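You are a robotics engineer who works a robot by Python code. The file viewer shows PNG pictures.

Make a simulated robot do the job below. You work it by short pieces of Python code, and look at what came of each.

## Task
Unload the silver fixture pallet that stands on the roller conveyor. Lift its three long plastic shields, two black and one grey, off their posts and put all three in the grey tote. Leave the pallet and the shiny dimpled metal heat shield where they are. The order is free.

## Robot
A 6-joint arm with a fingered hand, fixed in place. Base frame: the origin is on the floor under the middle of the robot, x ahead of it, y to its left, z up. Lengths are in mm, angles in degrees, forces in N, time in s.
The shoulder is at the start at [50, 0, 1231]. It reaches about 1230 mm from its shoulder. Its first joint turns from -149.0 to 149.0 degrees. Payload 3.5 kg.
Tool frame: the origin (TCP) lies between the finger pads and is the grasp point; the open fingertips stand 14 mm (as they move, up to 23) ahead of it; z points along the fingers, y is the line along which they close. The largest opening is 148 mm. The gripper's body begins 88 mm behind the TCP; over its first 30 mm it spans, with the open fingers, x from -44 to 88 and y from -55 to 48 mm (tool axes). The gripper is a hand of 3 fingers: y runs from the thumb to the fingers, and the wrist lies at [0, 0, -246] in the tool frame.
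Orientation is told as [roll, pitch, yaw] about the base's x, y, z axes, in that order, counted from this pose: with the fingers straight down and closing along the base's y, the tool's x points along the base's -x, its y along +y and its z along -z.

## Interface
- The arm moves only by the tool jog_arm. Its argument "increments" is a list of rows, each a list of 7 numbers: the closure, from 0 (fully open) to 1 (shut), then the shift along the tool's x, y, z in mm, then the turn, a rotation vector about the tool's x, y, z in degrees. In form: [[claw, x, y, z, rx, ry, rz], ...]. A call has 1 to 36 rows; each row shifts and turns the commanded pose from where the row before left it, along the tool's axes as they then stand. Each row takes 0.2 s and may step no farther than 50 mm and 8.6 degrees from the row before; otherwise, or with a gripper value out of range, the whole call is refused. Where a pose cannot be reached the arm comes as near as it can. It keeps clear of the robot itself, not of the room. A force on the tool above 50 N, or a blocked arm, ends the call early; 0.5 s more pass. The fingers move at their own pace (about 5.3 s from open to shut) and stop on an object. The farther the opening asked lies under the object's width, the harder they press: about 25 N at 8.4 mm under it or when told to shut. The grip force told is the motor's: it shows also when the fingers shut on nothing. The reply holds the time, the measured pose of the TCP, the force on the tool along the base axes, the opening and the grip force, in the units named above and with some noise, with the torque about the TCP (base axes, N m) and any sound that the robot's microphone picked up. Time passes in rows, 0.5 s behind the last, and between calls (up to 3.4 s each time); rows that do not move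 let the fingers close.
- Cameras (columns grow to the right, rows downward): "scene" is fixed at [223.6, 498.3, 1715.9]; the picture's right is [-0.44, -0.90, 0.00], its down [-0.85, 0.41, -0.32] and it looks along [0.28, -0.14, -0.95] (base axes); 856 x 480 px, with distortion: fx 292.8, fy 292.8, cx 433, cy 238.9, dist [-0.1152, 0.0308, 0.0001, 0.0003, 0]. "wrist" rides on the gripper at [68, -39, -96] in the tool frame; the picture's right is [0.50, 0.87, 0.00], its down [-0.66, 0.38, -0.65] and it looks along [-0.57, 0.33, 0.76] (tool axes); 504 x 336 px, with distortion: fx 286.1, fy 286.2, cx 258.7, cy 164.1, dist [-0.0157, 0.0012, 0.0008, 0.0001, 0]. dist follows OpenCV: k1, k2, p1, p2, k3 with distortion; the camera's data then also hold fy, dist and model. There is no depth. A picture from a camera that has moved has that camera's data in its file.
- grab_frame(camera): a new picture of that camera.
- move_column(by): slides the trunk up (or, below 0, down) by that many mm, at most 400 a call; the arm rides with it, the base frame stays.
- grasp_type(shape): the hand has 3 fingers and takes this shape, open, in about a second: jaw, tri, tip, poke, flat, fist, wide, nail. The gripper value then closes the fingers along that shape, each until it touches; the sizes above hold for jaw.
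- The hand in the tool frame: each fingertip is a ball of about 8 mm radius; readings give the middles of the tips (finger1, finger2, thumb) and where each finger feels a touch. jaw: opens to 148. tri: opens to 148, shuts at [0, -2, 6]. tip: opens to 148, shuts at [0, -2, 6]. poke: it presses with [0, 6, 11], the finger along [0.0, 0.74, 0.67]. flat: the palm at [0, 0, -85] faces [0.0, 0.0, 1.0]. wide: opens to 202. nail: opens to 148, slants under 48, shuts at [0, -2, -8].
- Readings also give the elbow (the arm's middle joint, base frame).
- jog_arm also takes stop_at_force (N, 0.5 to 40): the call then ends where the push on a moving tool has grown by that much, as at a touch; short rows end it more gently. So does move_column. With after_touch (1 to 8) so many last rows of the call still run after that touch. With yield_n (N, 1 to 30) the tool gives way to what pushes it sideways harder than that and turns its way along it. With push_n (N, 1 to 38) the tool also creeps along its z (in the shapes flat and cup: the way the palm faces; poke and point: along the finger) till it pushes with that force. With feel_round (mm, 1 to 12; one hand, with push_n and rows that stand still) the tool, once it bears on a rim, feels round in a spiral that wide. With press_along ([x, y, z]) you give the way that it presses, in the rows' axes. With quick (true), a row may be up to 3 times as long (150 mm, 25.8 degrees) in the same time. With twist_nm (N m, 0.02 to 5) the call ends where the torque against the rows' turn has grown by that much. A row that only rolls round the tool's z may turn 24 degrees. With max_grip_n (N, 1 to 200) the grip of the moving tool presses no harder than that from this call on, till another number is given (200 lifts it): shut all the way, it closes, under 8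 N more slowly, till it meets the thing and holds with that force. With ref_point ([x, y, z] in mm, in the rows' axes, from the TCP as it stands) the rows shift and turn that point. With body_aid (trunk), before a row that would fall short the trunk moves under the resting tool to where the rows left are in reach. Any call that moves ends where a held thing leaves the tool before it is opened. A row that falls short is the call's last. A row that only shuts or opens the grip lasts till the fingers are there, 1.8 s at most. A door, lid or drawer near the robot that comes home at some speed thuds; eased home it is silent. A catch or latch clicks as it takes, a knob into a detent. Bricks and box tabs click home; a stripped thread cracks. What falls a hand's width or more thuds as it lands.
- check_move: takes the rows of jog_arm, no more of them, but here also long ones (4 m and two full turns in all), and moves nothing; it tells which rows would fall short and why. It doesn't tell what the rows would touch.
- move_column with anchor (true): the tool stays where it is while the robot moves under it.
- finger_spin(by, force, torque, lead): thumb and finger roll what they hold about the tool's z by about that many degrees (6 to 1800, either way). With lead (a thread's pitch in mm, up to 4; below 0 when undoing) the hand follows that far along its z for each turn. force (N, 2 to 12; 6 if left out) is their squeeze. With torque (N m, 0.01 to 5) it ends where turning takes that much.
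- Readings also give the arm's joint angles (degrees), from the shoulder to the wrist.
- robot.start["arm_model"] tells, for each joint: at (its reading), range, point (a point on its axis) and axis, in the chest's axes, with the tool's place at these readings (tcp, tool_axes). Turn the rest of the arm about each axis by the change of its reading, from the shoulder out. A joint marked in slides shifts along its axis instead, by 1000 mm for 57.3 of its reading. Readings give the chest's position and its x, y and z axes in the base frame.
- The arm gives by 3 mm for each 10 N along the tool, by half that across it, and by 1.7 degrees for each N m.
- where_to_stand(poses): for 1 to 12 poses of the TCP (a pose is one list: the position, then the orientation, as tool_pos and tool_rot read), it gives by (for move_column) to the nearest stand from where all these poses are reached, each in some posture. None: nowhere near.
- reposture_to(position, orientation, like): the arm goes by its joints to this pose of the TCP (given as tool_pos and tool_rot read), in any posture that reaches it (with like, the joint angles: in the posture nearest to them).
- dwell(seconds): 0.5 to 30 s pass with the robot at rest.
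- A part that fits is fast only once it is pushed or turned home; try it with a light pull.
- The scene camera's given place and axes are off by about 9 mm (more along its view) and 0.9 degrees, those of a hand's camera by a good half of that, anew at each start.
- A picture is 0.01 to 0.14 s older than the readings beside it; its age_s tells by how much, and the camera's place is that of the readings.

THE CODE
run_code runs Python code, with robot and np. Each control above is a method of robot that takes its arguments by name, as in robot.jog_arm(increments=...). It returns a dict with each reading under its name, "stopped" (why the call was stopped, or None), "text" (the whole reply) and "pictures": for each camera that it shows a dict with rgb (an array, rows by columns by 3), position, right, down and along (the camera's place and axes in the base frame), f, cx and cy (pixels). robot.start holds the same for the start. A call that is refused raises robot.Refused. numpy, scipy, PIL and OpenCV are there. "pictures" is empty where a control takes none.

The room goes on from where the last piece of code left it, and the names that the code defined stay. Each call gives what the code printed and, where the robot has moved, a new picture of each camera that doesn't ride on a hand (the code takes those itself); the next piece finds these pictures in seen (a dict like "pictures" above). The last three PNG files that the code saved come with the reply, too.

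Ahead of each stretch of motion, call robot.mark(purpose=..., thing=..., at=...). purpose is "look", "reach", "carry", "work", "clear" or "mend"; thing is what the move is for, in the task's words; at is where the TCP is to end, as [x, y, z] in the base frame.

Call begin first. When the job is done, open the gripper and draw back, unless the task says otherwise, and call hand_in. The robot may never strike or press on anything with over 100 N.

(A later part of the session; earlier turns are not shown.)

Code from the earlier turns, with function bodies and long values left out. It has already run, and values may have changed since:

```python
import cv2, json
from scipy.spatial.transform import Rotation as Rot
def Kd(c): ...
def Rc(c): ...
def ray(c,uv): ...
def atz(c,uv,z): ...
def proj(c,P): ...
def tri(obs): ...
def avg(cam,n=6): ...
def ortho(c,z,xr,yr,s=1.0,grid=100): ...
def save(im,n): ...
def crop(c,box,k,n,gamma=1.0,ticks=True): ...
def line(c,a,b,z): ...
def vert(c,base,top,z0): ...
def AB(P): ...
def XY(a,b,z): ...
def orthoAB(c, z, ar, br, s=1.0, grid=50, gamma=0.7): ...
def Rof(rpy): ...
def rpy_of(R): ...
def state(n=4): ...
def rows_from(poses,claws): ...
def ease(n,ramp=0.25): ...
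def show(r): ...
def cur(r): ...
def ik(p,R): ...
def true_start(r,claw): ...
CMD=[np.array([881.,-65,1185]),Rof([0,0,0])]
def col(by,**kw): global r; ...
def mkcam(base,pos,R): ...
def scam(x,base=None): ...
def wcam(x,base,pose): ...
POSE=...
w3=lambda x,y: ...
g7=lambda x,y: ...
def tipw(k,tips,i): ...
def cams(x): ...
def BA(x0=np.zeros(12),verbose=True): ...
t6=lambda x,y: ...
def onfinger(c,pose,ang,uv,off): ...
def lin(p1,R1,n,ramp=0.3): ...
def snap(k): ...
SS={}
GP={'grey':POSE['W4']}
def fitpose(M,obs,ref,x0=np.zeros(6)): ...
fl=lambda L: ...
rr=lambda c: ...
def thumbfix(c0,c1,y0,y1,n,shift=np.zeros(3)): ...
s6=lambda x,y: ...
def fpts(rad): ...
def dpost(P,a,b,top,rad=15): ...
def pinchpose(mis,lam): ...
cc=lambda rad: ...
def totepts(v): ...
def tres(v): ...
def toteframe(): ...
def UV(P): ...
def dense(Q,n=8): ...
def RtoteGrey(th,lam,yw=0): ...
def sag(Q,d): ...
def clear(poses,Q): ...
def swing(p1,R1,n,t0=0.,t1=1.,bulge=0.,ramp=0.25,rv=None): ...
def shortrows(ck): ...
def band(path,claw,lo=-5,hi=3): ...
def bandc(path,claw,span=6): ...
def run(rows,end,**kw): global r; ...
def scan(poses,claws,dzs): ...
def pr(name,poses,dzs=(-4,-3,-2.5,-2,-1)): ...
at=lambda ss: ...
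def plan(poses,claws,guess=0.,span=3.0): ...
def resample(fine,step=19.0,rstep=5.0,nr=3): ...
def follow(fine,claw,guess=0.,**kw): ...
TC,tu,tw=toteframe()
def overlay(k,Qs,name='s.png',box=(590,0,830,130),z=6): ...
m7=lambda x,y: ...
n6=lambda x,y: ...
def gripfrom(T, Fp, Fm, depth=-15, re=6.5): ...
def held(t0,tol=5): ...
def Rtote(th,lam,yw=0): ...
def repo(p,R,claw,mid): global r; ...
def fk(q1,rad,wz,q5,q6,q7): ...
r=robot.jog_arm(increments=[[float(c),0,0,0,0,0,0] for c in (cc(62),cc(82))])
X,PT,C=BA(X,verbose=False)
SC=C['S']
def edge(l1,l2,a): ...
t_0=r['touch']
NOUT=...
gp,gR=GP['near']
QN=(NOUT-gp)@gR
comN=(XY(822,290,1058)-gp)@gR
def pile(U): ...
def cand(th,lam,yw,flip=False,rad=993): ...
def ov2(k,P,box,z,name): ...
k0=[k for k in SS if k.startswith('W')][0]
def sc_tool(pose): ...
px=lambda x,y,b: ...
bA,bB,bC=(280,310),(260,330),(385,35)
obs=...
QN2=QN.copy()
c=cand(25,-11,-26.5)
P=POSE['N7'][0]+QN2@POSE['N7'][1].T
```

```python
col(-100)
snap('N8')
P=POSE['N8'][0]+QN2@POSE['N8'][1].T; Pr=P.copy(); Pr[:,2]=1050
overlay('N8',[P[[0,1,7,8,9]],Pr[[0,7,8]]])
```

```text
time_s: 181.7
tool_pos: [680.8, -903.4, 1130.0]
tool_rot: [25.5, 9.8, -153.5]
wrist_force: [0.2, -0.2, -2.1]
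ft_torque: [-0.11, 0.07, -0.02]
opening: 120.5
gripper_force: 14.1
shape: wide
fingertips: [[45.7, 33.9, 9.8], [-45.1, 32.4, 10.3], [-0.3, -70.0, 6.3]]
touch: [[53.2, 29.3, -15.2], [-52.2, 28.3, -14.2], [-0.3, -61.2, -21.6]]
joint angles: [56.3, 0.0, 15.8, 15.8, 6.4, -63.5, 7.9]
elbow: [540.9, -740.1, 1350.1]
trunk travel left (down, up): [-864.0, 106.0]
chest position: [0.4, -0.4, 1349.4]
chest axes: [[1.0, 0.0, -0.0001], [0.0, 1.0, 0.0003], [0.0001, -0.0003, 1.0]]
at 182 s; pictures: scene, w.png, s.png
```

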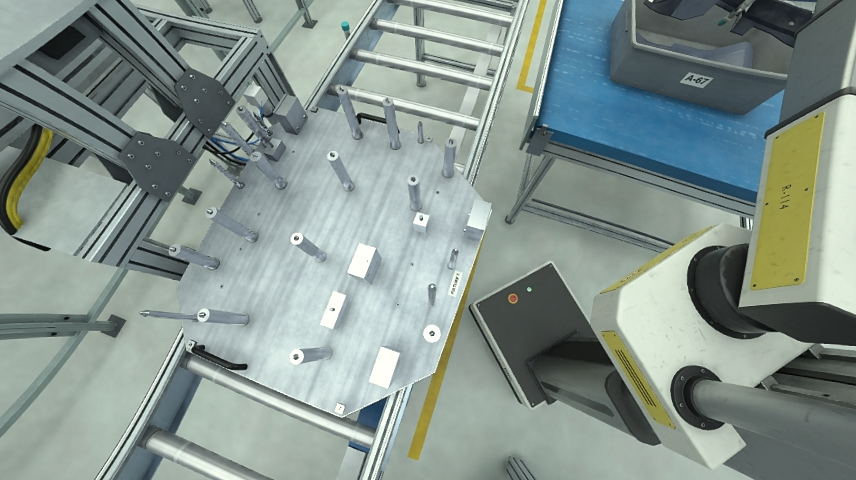

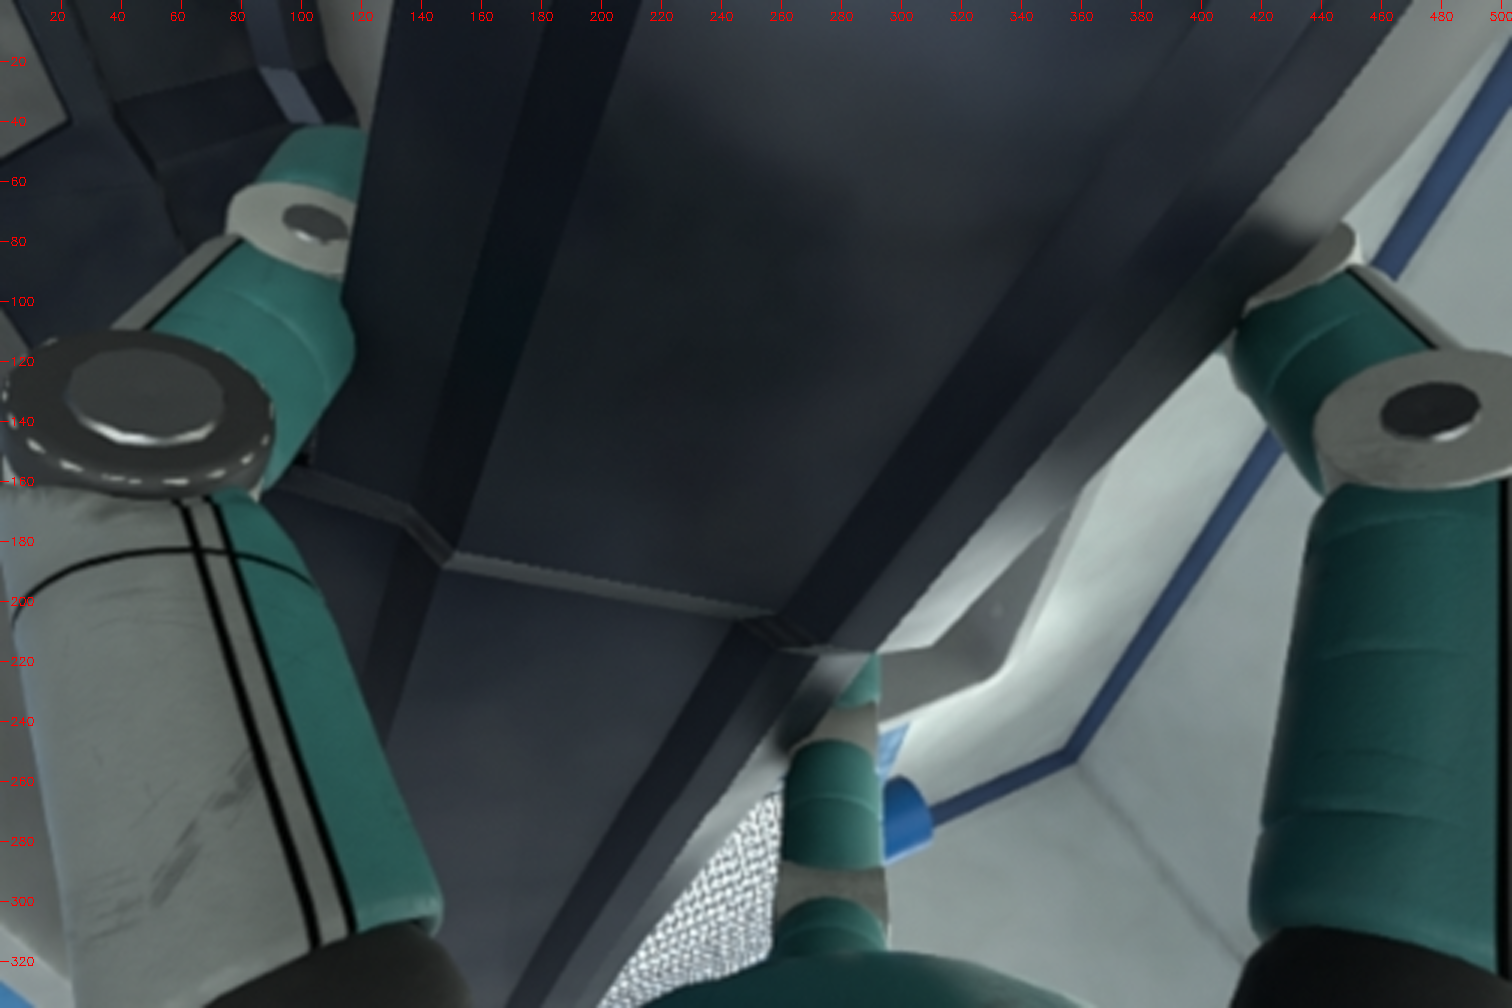

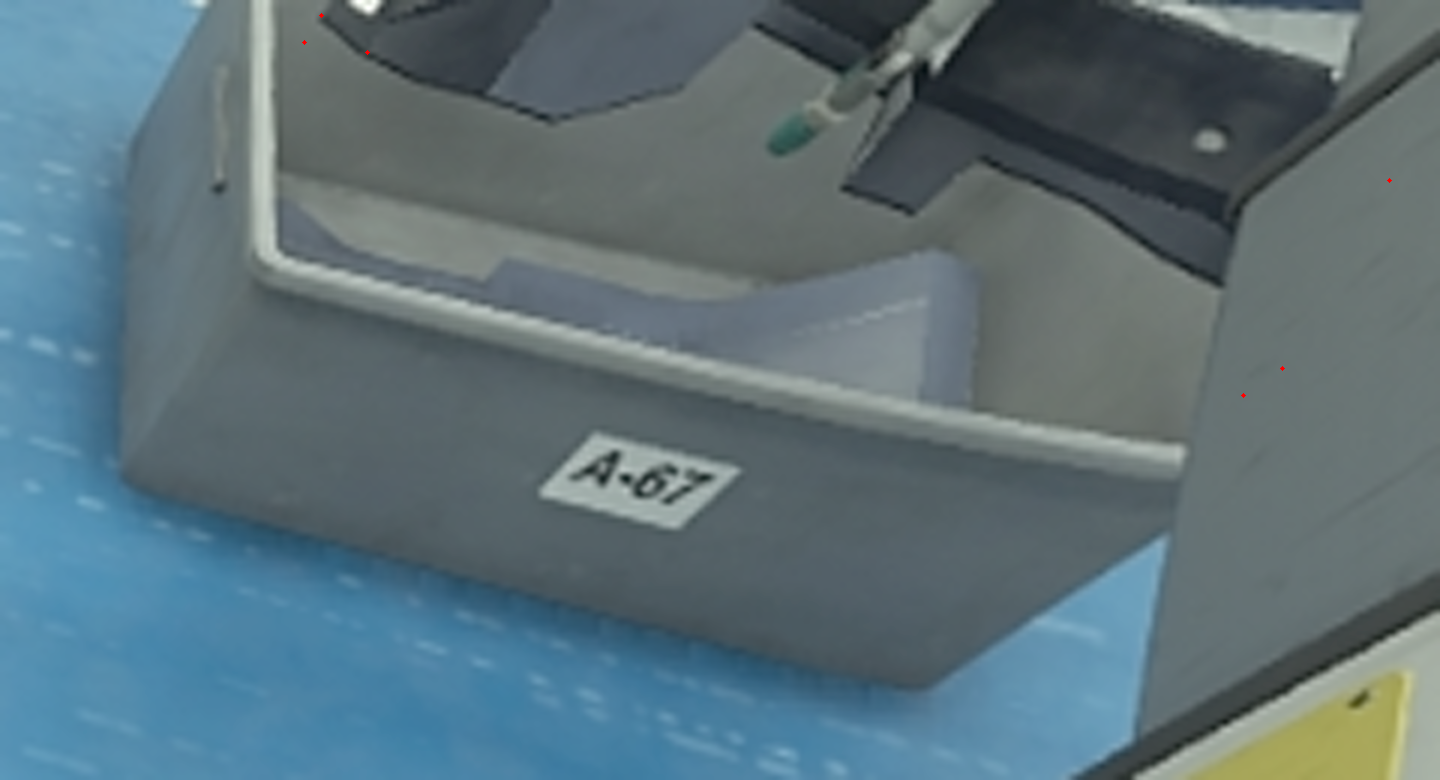

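```python
col(-45,stop_at_force=2.5)
ok=held(t_0,2) and not r['stopped'] and np.abs(np.array(r['ft_torque'])-[-0.11,0.05,0]).max()<0.12
print(ok)
if ok: col(-95,stop_at_force=2.5)
snap('N9')
P=POSE['N9'][0]+QN2@POSE['N9'][1].T
overlay('N9',[P])
```

```text
time_s: 185.0
tool_pos: [681.1, -903.7, 1085.3]
tool_rot: [25.5, 9.9, -153.5]
wrist_force: [-0.5, 0.4, -2.3]
ft_torque: [-0.12, 0.04, 0.0]
opening: 120.5
gripper_force: 14.1
shape: wide
fingertips: [[45.7, 33.9, 9.8], [-45.1, 32.4, 10.3], [-0.3, -70.0, 6.3]]
touch: [[53.2, 28.6, -14.3], [-53.0, 28.2, -15.5], [-0.1, -62.2, -21.2]]
joint angles: [56.3, 0.0, 15.8, 15.8, 6.4, -63.4, 7.9]
elbow: [544.5, -740.4, 1304.8]
trunk travel left (down, up): [-819.0, 151.0]
chest position: [1.0, -0.0, 1304.4]
chest axes: [[1.0, 0.0, -0.0002], [0.0, 1.0, 0.0004], [0.0002, -0.0004, 1.0]]
True
time_s: 191.4
tool_pos: [681.4, -904.2, 991.8]
tool_rot: [25.2, 9.7, -153.6]
wrist_force: [0.1, 0.1, -0.7]
ft_torque: [-0.06, 0.14, 0.02]
opening: 119.0
gripper_force: 14.2
shape: wide
fingertips: [[43.6, 32.1, 10.1], [-45.4, 33.1, 9.6], [-0.3, -70.0, 6.3]]
touch: [[49.9, 28.9, -7.2], [-53.1, 29.7, -14.9], [-0.4, -61.7, -21.9]]
joint angles: [56.3, 0.0, 15.8, 15.9, 6.3, -63.7, 8.0]
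elbow: [547.3, -743.3, 1211.6]
trunk travel left (down, up): [-727.0, 243.0]
chest position: [0.7, -0.4, 1211.9]
chest axes: [[1.0, 0.0, -0.0001], [0.0, 1.0, 0.0002], [0.0001, -0.0002, 1.0]]
stopped: the force on the tool changed by as much as was asked; the commanded pose is now the measured one
at 191 s; pictures: scene, w.png, s.png
```

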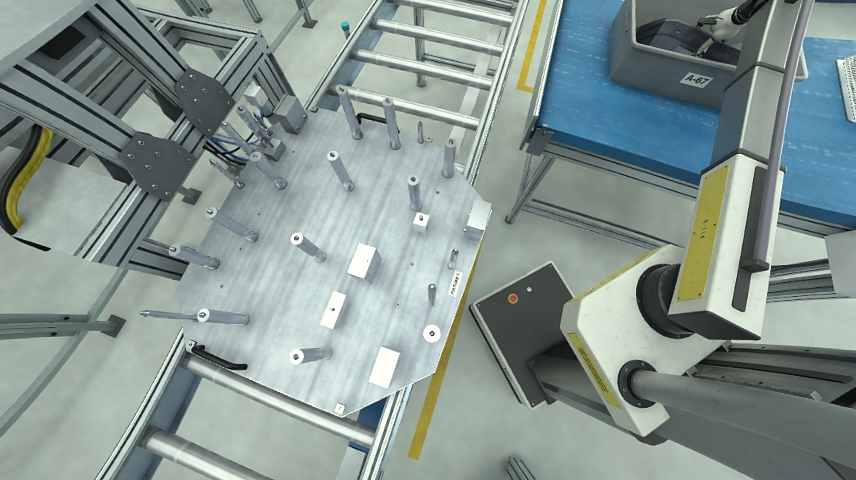

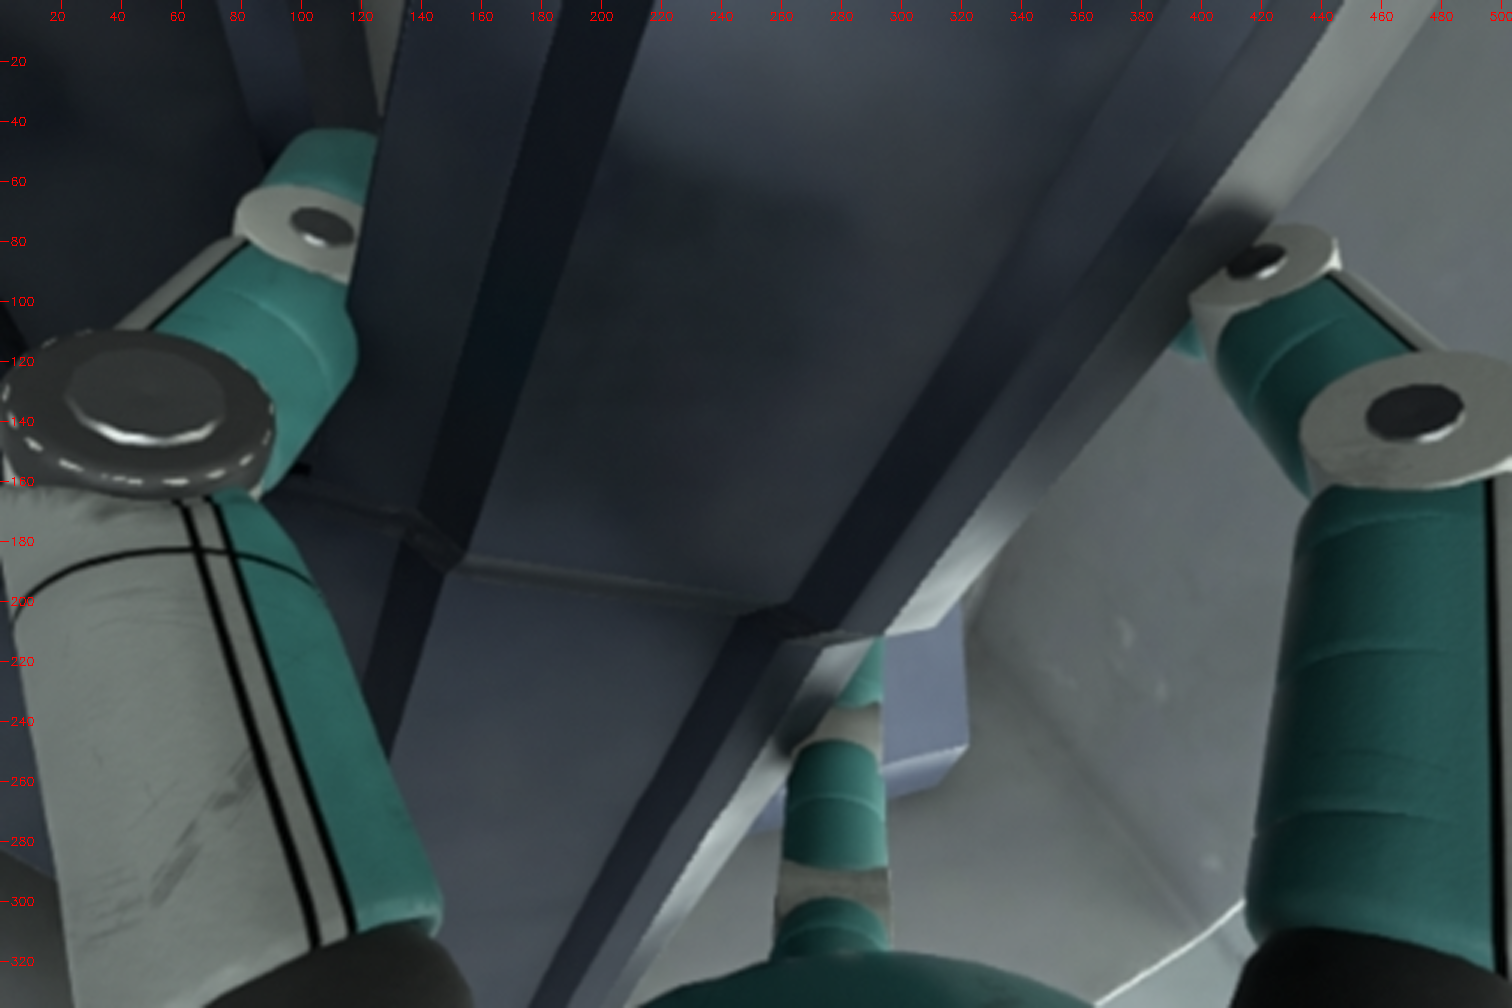

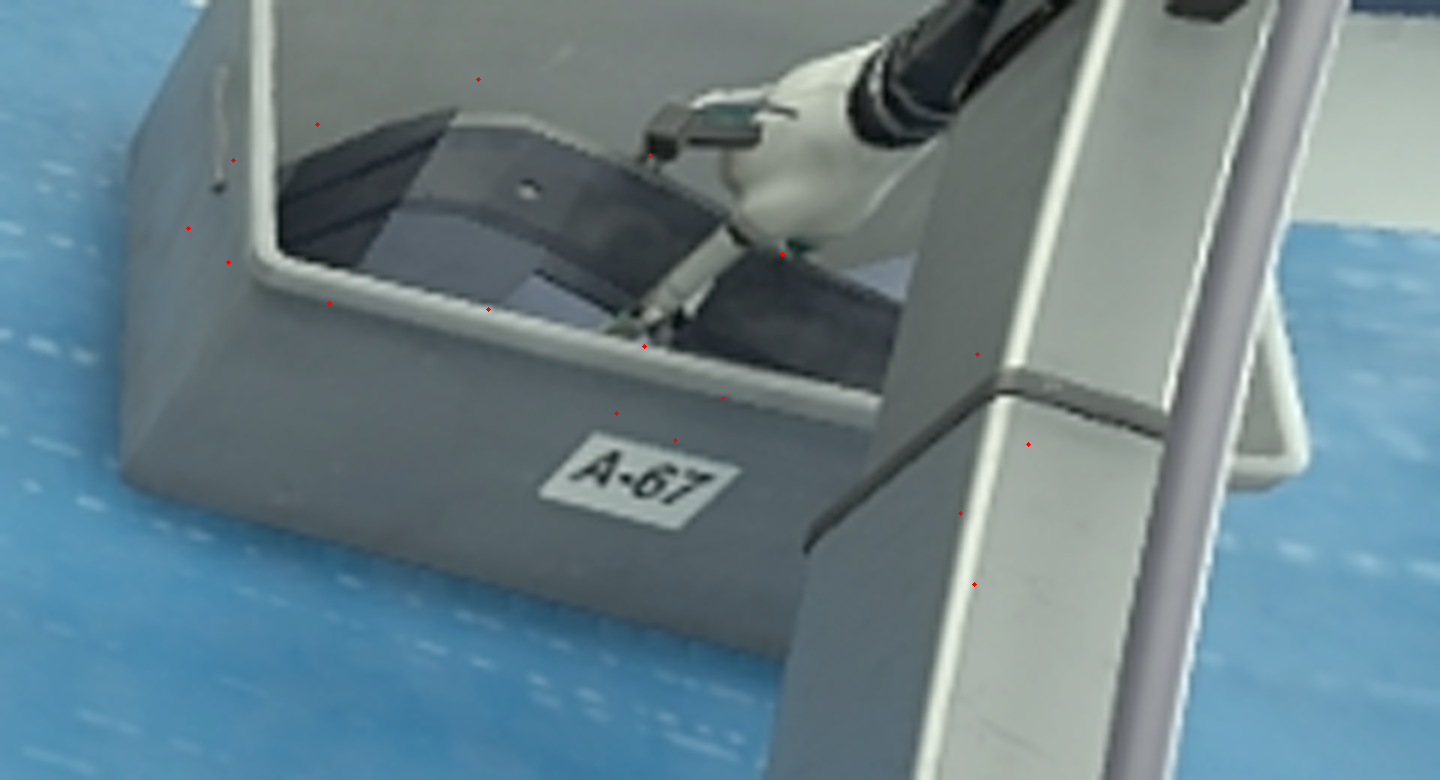

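```python
CMD[0],CMD[1]=true_start(r,0.58)
robot.mark(purpose='clear',thing='wide black shield',at=[float(CMD[0][0]),float(CMD[0][1]),1220.0])
cl_=float(cc(91))
rows=[[cl_,0,0,0,0,0,0]]*2
print(robot.check_move(increments=rows)['text'][:300])
run(rows,(CMD[0],CMD[1]))
snap('N10'); overlay('N10',[])
```

```text
every row is in reach
fingertips at the last pose, as now bent (base frame): [[734.0, -914.0, 1004.0], [655.0, -955.0, 991.0], [659.0, -847.0, 957.0]]
time_s: 192.9
tool_pos: [681.4, -904.3, 991.9]
tool_rot: [25.2, 9.7, -153.6]
wrist_force: [-0.4, 1.0, 0.6]
mean force: [0.18, -0.03, -0.58]
ft_torque: [-0.01, -0.01, 0.02]
opening: 167.5
gripper_force: 0.0
shape: wide
fingertips: [[79.3, 45.0, 1.4], [-79.4, 44.7, 1.2], [-0.6, -91.8, 0.2]]
joint angles: [56.3, 0.0, 15.8, 15.9, 6.2, -63.8, 8.0]
elbow: [547.3, -743.3, 1211.6]
joints allow a turn about the tool's z of: [160.0, -180.0]
trunk travel left (down, up): [-727.0, 243.0]
chest position: [0.5, -0.2, 1211.9]
chest axes: [[1.0, 0.0, 0.0], [0.0, 1.0, 0.0001], [0.0, -0.0001, 1.0]]
at 193 s; pictures: scene, w.png, s.png
```

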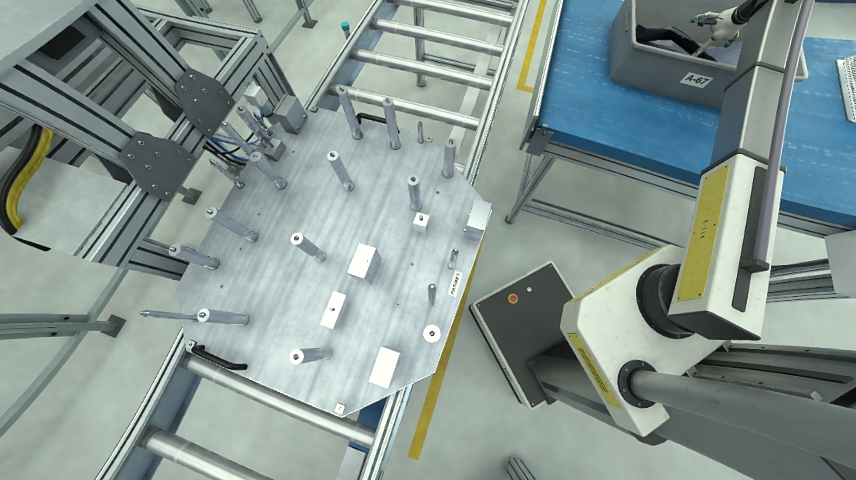

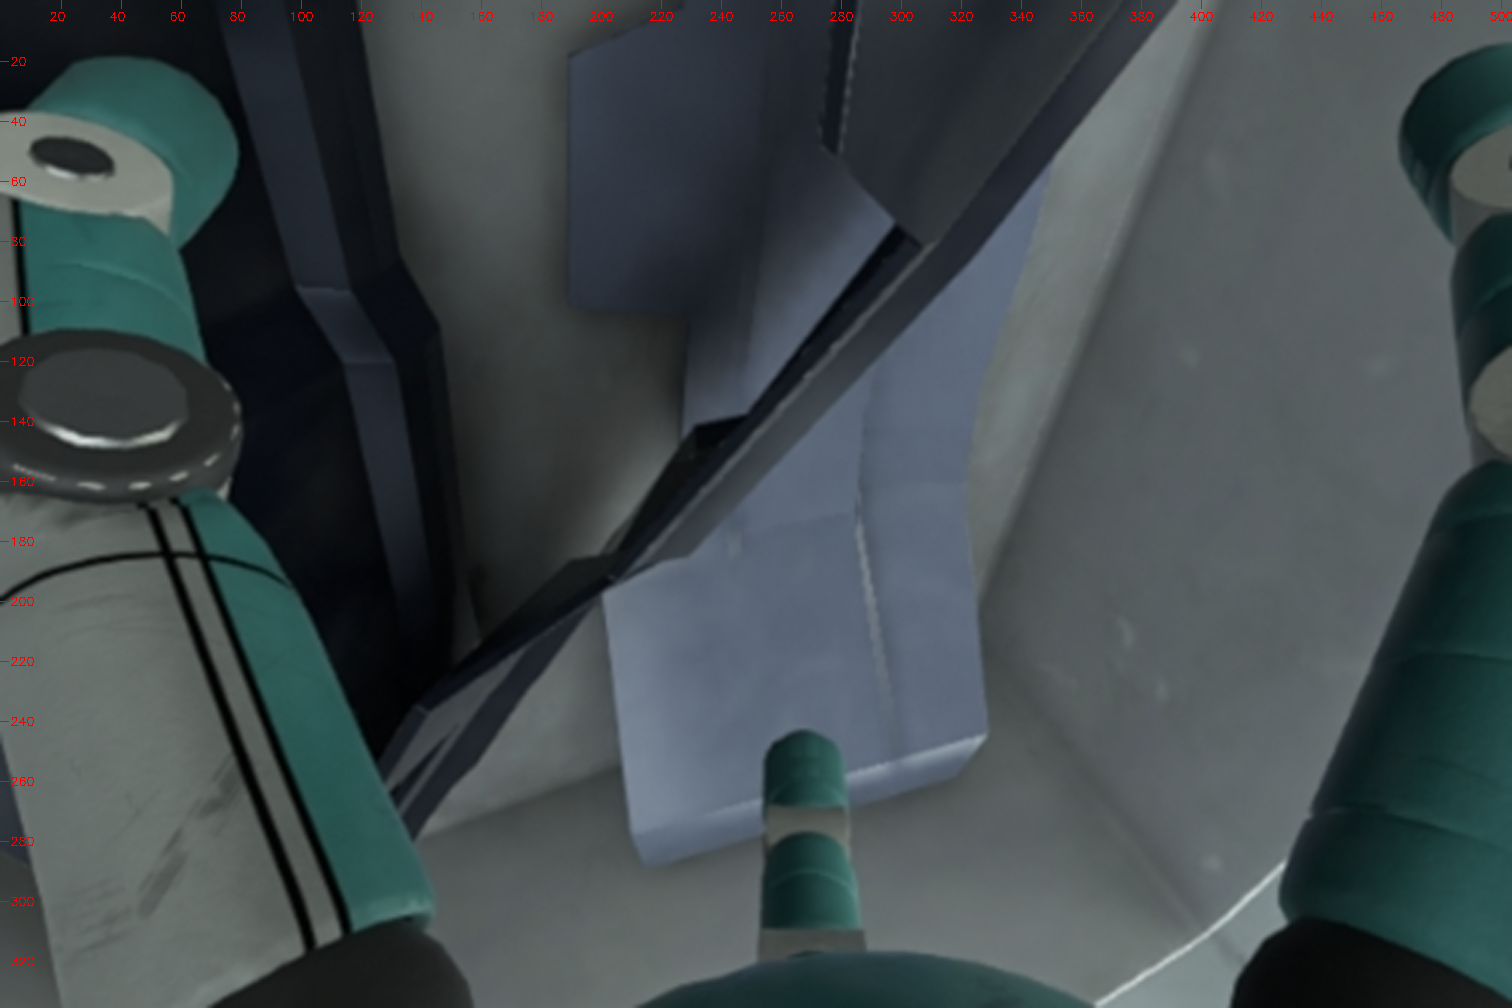

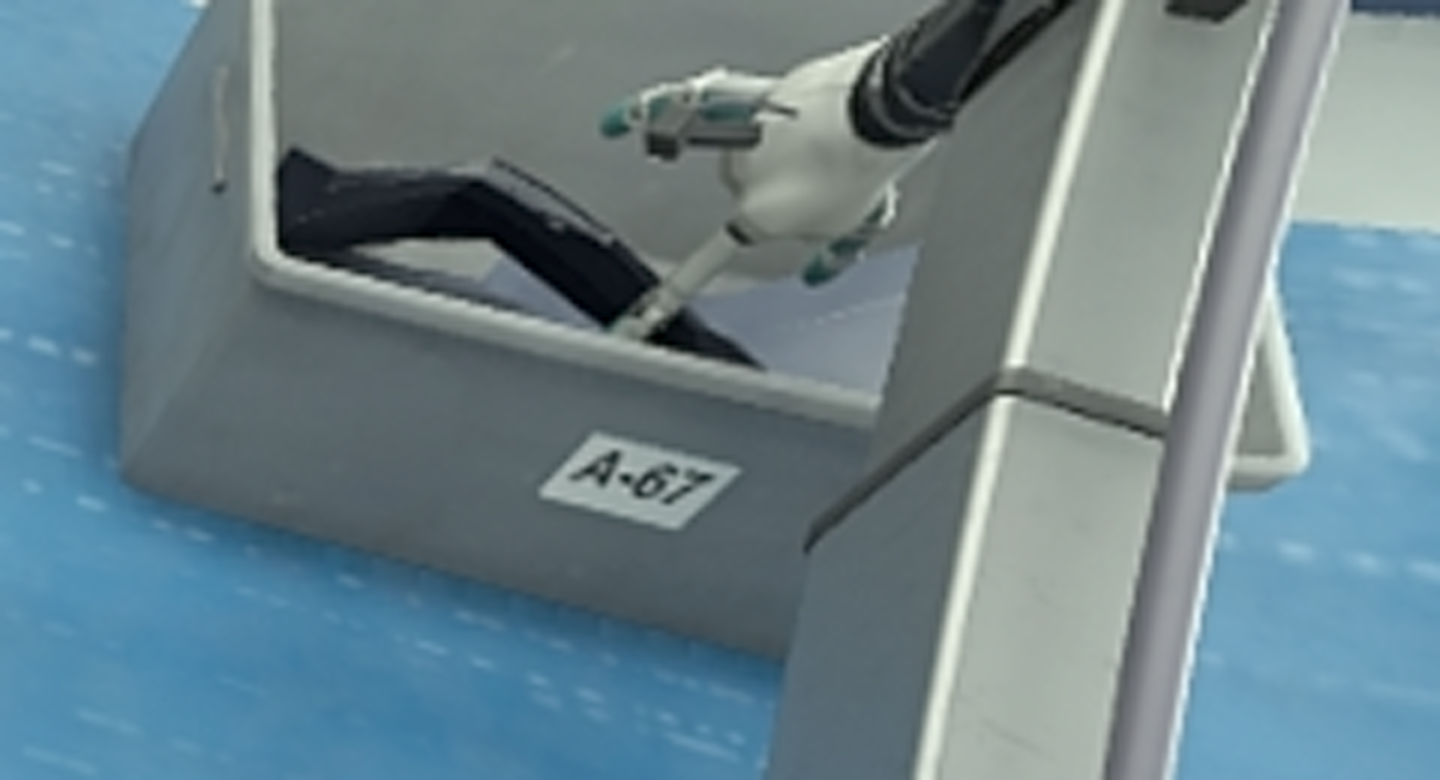

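```python
robot.mark(purpose='clear',thing='wide black shield',at=[float(CMD[0][0]),float(CMD[0][1]),1227.0])
col(235)
snap('N11'); overlay('N11',[])
```

```text
time_s: 196.2
tool_pos: [680.8, -903.0, 1225.9]
tool_rot: [25.3, 9.7, -153.6]
wrist_force: [0.0, -1.1, -1.0]
ft_torque: [-0.01, 0.02, -0.01]
opening: 167.5
gripper_force: 0.0
shape: wide
fingertips: [[79.3, 45.0, 1.4], [-79.4, 44.7, 1.2], [-0.6, -91.8, 0.2]]
joint angles: [56.3, 0.0, 15.8, 15.8, 6.3, -63.7, 7.9]
elbow: [545.3, -744.8, 1446.2]
trunk travel left (down, up): [-962.0, 8.0]
chest position: [0.0, 0.8, 1446.5]
chest axes: [[1.0, 0.0, 0.0], [0.0, 1.0, 0.0001], [0.0, -0.0001, 1.0]]
at 196 s; pictures: scene, w.png, s.png
```

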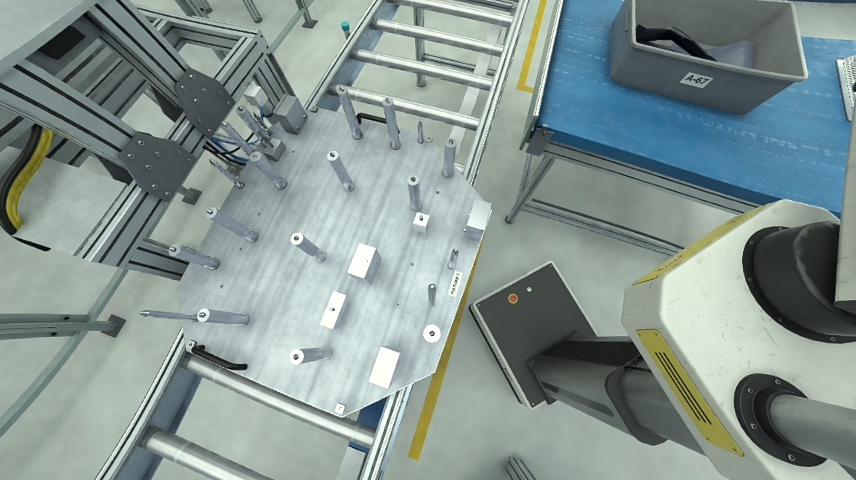

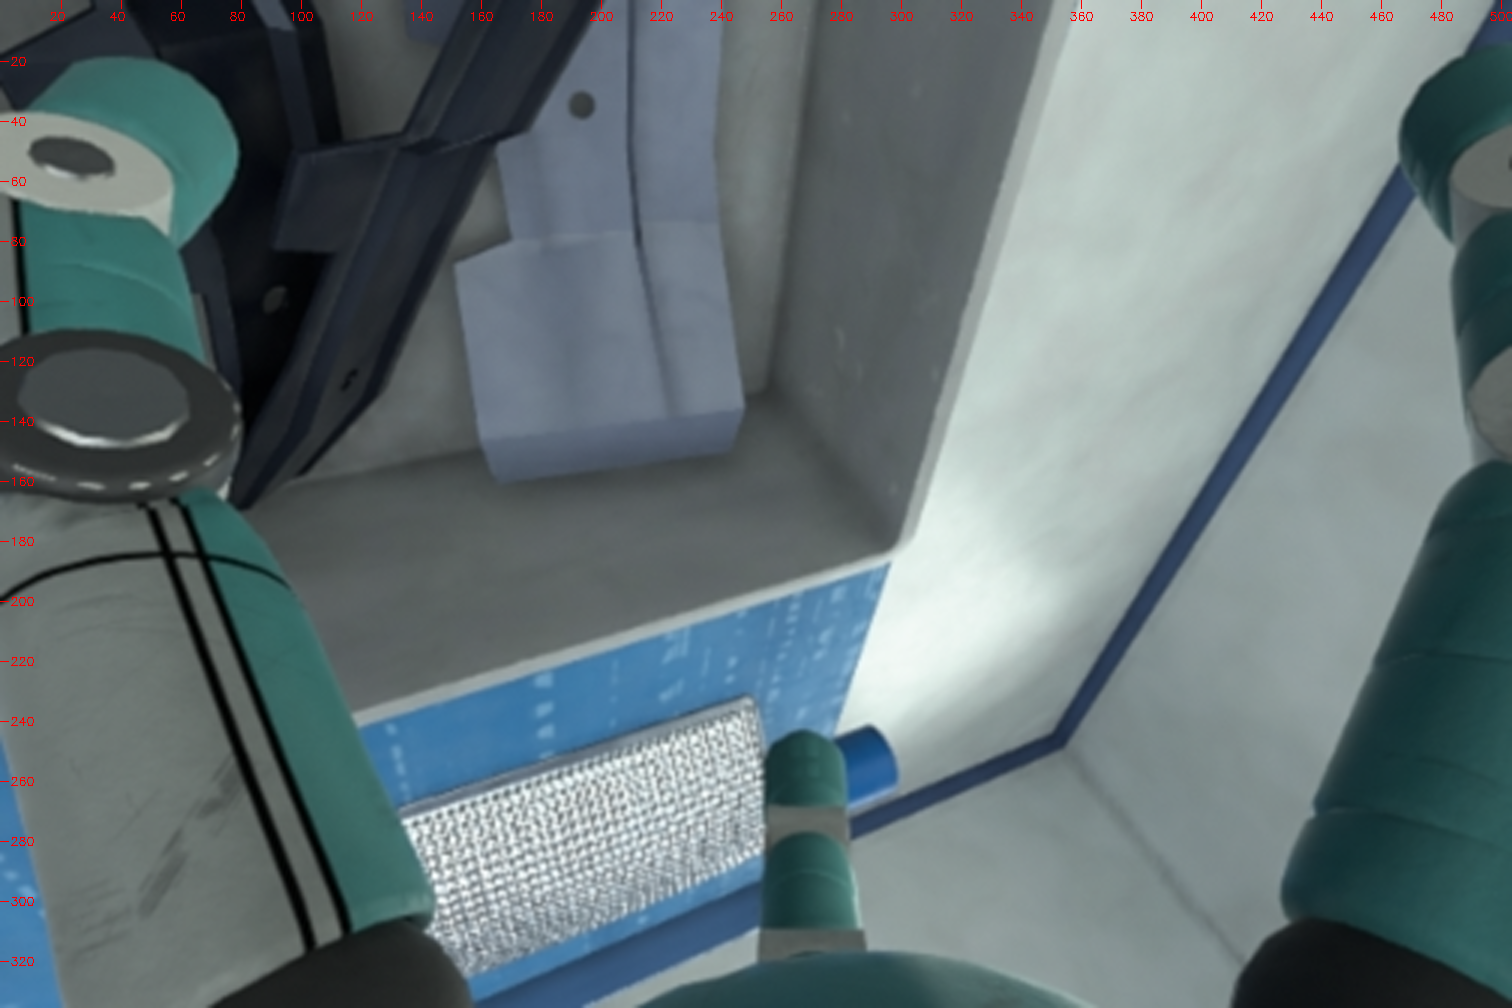

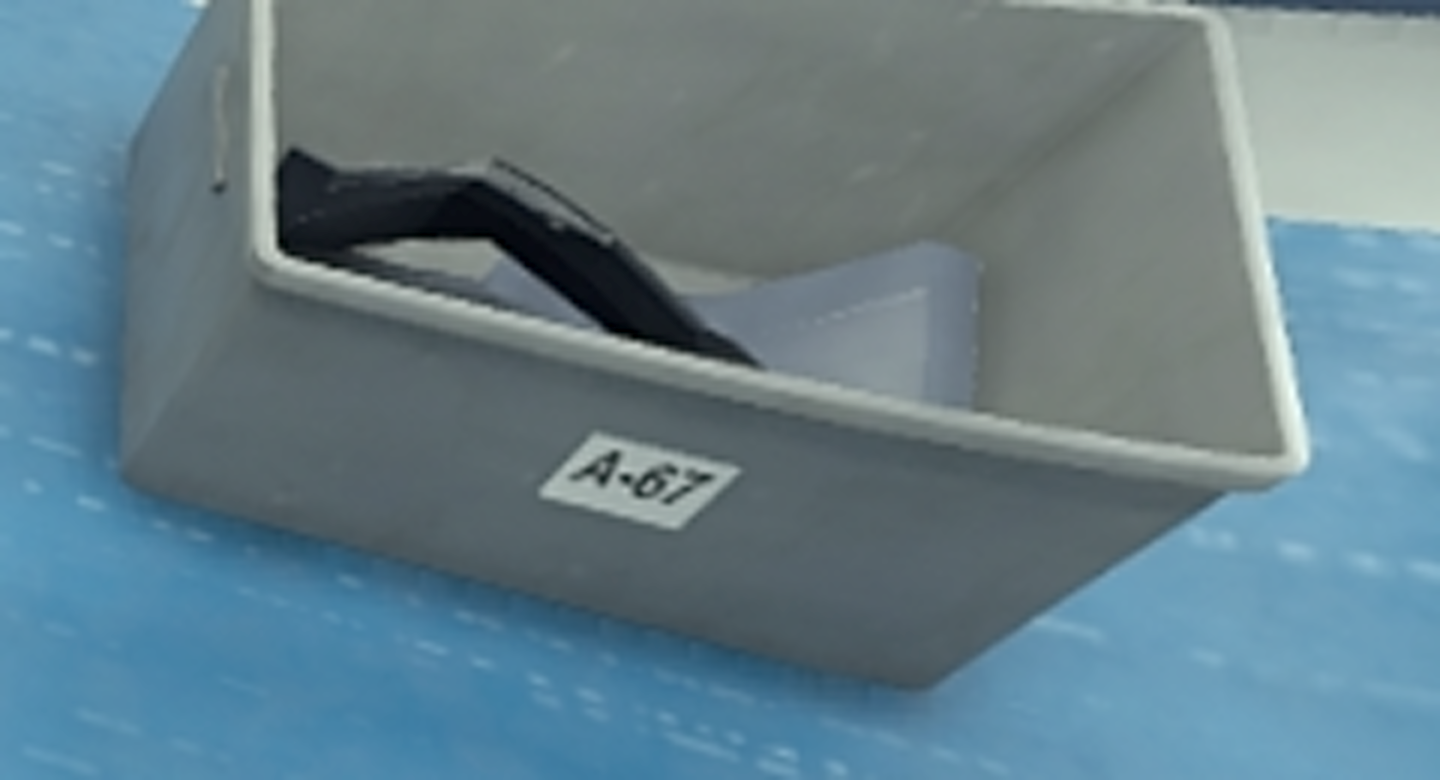

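```python
from scipy.optimize import least_squares
C=cams(X)
toT=lambda P:(np.array(P)-gp)@gR
ob=[('n_hole2',(350,382)),('n_tab_near',(300,153)),('n_tab_far',(273,248)),('n_tabroot_far',(337,253)),('n_tabroot_near',(402,133)),('n_step_lo+',(527,130)),('n_corner+',(380,397)),('n_tip+',(303,475))]
Qp=np.array([toT(PT[k]) for k,_ in ob]); uv=np.array([w3(*u) for _,u in ob])
spx=lambda x,y:np.array([x/6+590-.5,y/6-.5])
def pose(x): return TC+x[:3],Rot.from_rotvec(x[3:]).as_matrix()@c['R']
def res(x):
    p,R=pose(x); return np.r_[(proj(C['N11'],p+Qp@R.T)-uv).ravel(),0.5*(proj(C['N10'],p+R@toT(PT['n_step_lo+']))[0]-w3(690,555))]
x0=np.r_[0,0,950,c['R'][:,0]*np.radians(70)]
best=min([least_squares(res,np.r_[0,0,950,c['R'][:,0]*np.radians(a)]) for a in (-90,-60,60,90)],key=lambda s:s.cost)
p,R=pose(best.x); print(best.fun.round(1)); NT=p+QN2@R.T; print(UV(NT).round()); print('com',UV(p+R@comN).round(),'tilt',np.degrees(np.arccos(-R[2,2])))
overlay('N11',[NT])
a=robot.start['pictures']['scene']['rgb']; b=SS['N11']['rgb']
save(cv2.resize(np.vstack([a,(a/2+b/2).astype(np.uint8)]),None,fx=1.6,fy=1.6),'a.png')
d=np.abs(SS['N10']['rgb'][10:50,636:685].astype(float)-b[10:50,636:685]).mean(); print('change since release',d)
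```

```text
[ -3.2   2.8  -0.5   0.8  -1.2  -0.4  -1.6   1.4  -0.4   2.8   1.5   5.2
   0.3   0.2  -1.    1.8   8.5 -19. ]
[[-274.  185.  901.]
 [-269.  110.  890.]
 [-229.   60.  884.]
 [-119.   -5.  895.]
 [ -37.  -67.  908.]
 [  64. -119.  896.]
 [ 152. -104.  877.]
 [ 195.  -89.  920.]
 [ 210.  -53.  968.]
 [ 181.  -31.  973.]
 [ 113.   -6. 1006.]
 [  24.    4.  991.]
 [ -64.   33.  961.]
 [ -60.   68.  979.]
 [ -95.   85.  971.]
 [-113.   66.  948.]
 [-248.  139.  932.]]
com [[-24. -13. 939.]] tilt 43.507776347396735
change since release 1.5355442176870748
at 196 s; pictures: s.png, a.png
```

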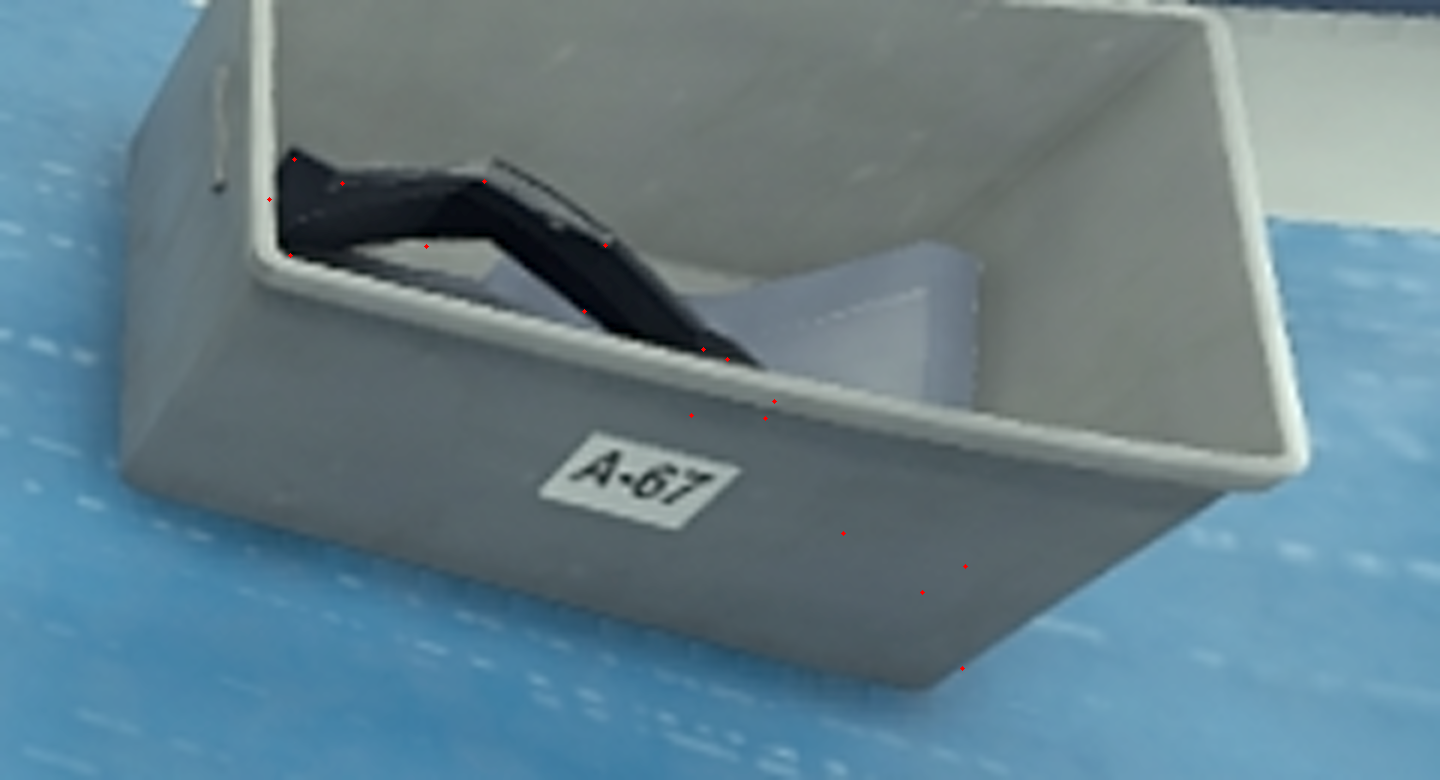

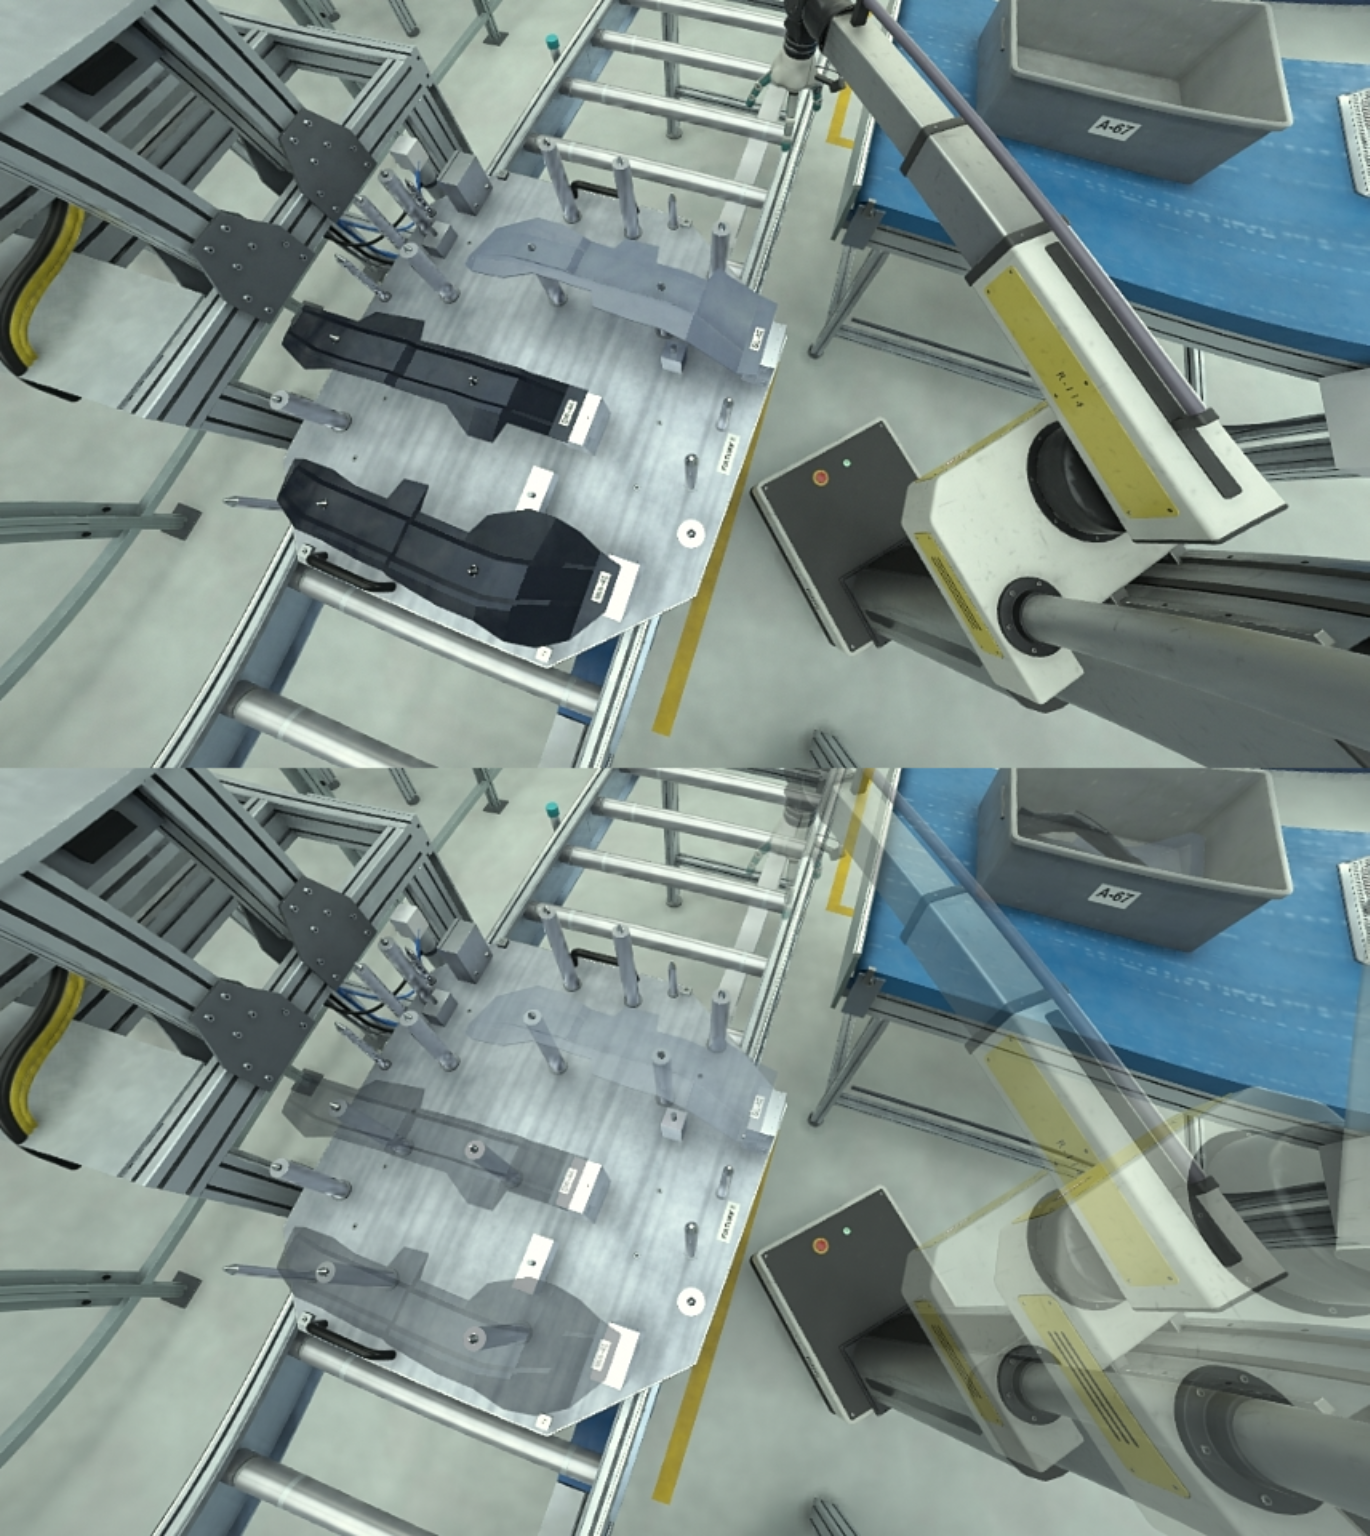

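```python
def res(x):
    p,R=pose(x); return np.r_[(proj(C['N11'],p+Qp@R.T)-uv).ravel(),(proj(SC,p+QN2[[8,9,11]]@R.T)-np.array([spx(292,147),spx(335,172),spx(612,238)])).ravel()]
b2=least_squares(res,best.x); p,R=pose(b2.x); NT=p+QN2@R.T
print(b2.fun.round(1)); print(UV(NT).round()); print('com',UV(p+R@comN).round(),'tilt',np.degrees(np.arccos(-R[2,2])),'lobe',UV(p+R@[117,-128,6]).round())
```

```text
[-1.9  1.4  0.5 -0.   0.2 -0.5 -0.7  0.1  0.   0.1  0.4 -0.   0.9 -2.1
  0.6  0.8  0.2  0.6  1.3  0.3 -0.9 -0.6]
[[-272.  182.  908.]
 [-264.  107.  894.]
 [-223.   58.  886.]
 [-111.   -5.  898.]
 [ -28.  -64.  910.]
 [  75. -113.  898.]
 [ 163.  -95.  883.]
 [ 204.  -81.  926.]
 [ 217.  -46.  977.]
 [ 188.  -26.  982.]
 [ 118.   -4. 1014.]
 [  29.    4.  997.]
 [ -59.   32.  966.]
 [ -56.   66.  986.]
 [ -91.   83.  979.]
 [-108.   64.  954.]
 [-245.  134.  937.]]
com [[-18. -12. 944.]] tilt 46.259893759673766 lobe [[  85.    7. 1014.]]
at 196 s; pictures: none, as the robot has not moved
```

Request:
hand_in()

```text
Handed in.
```

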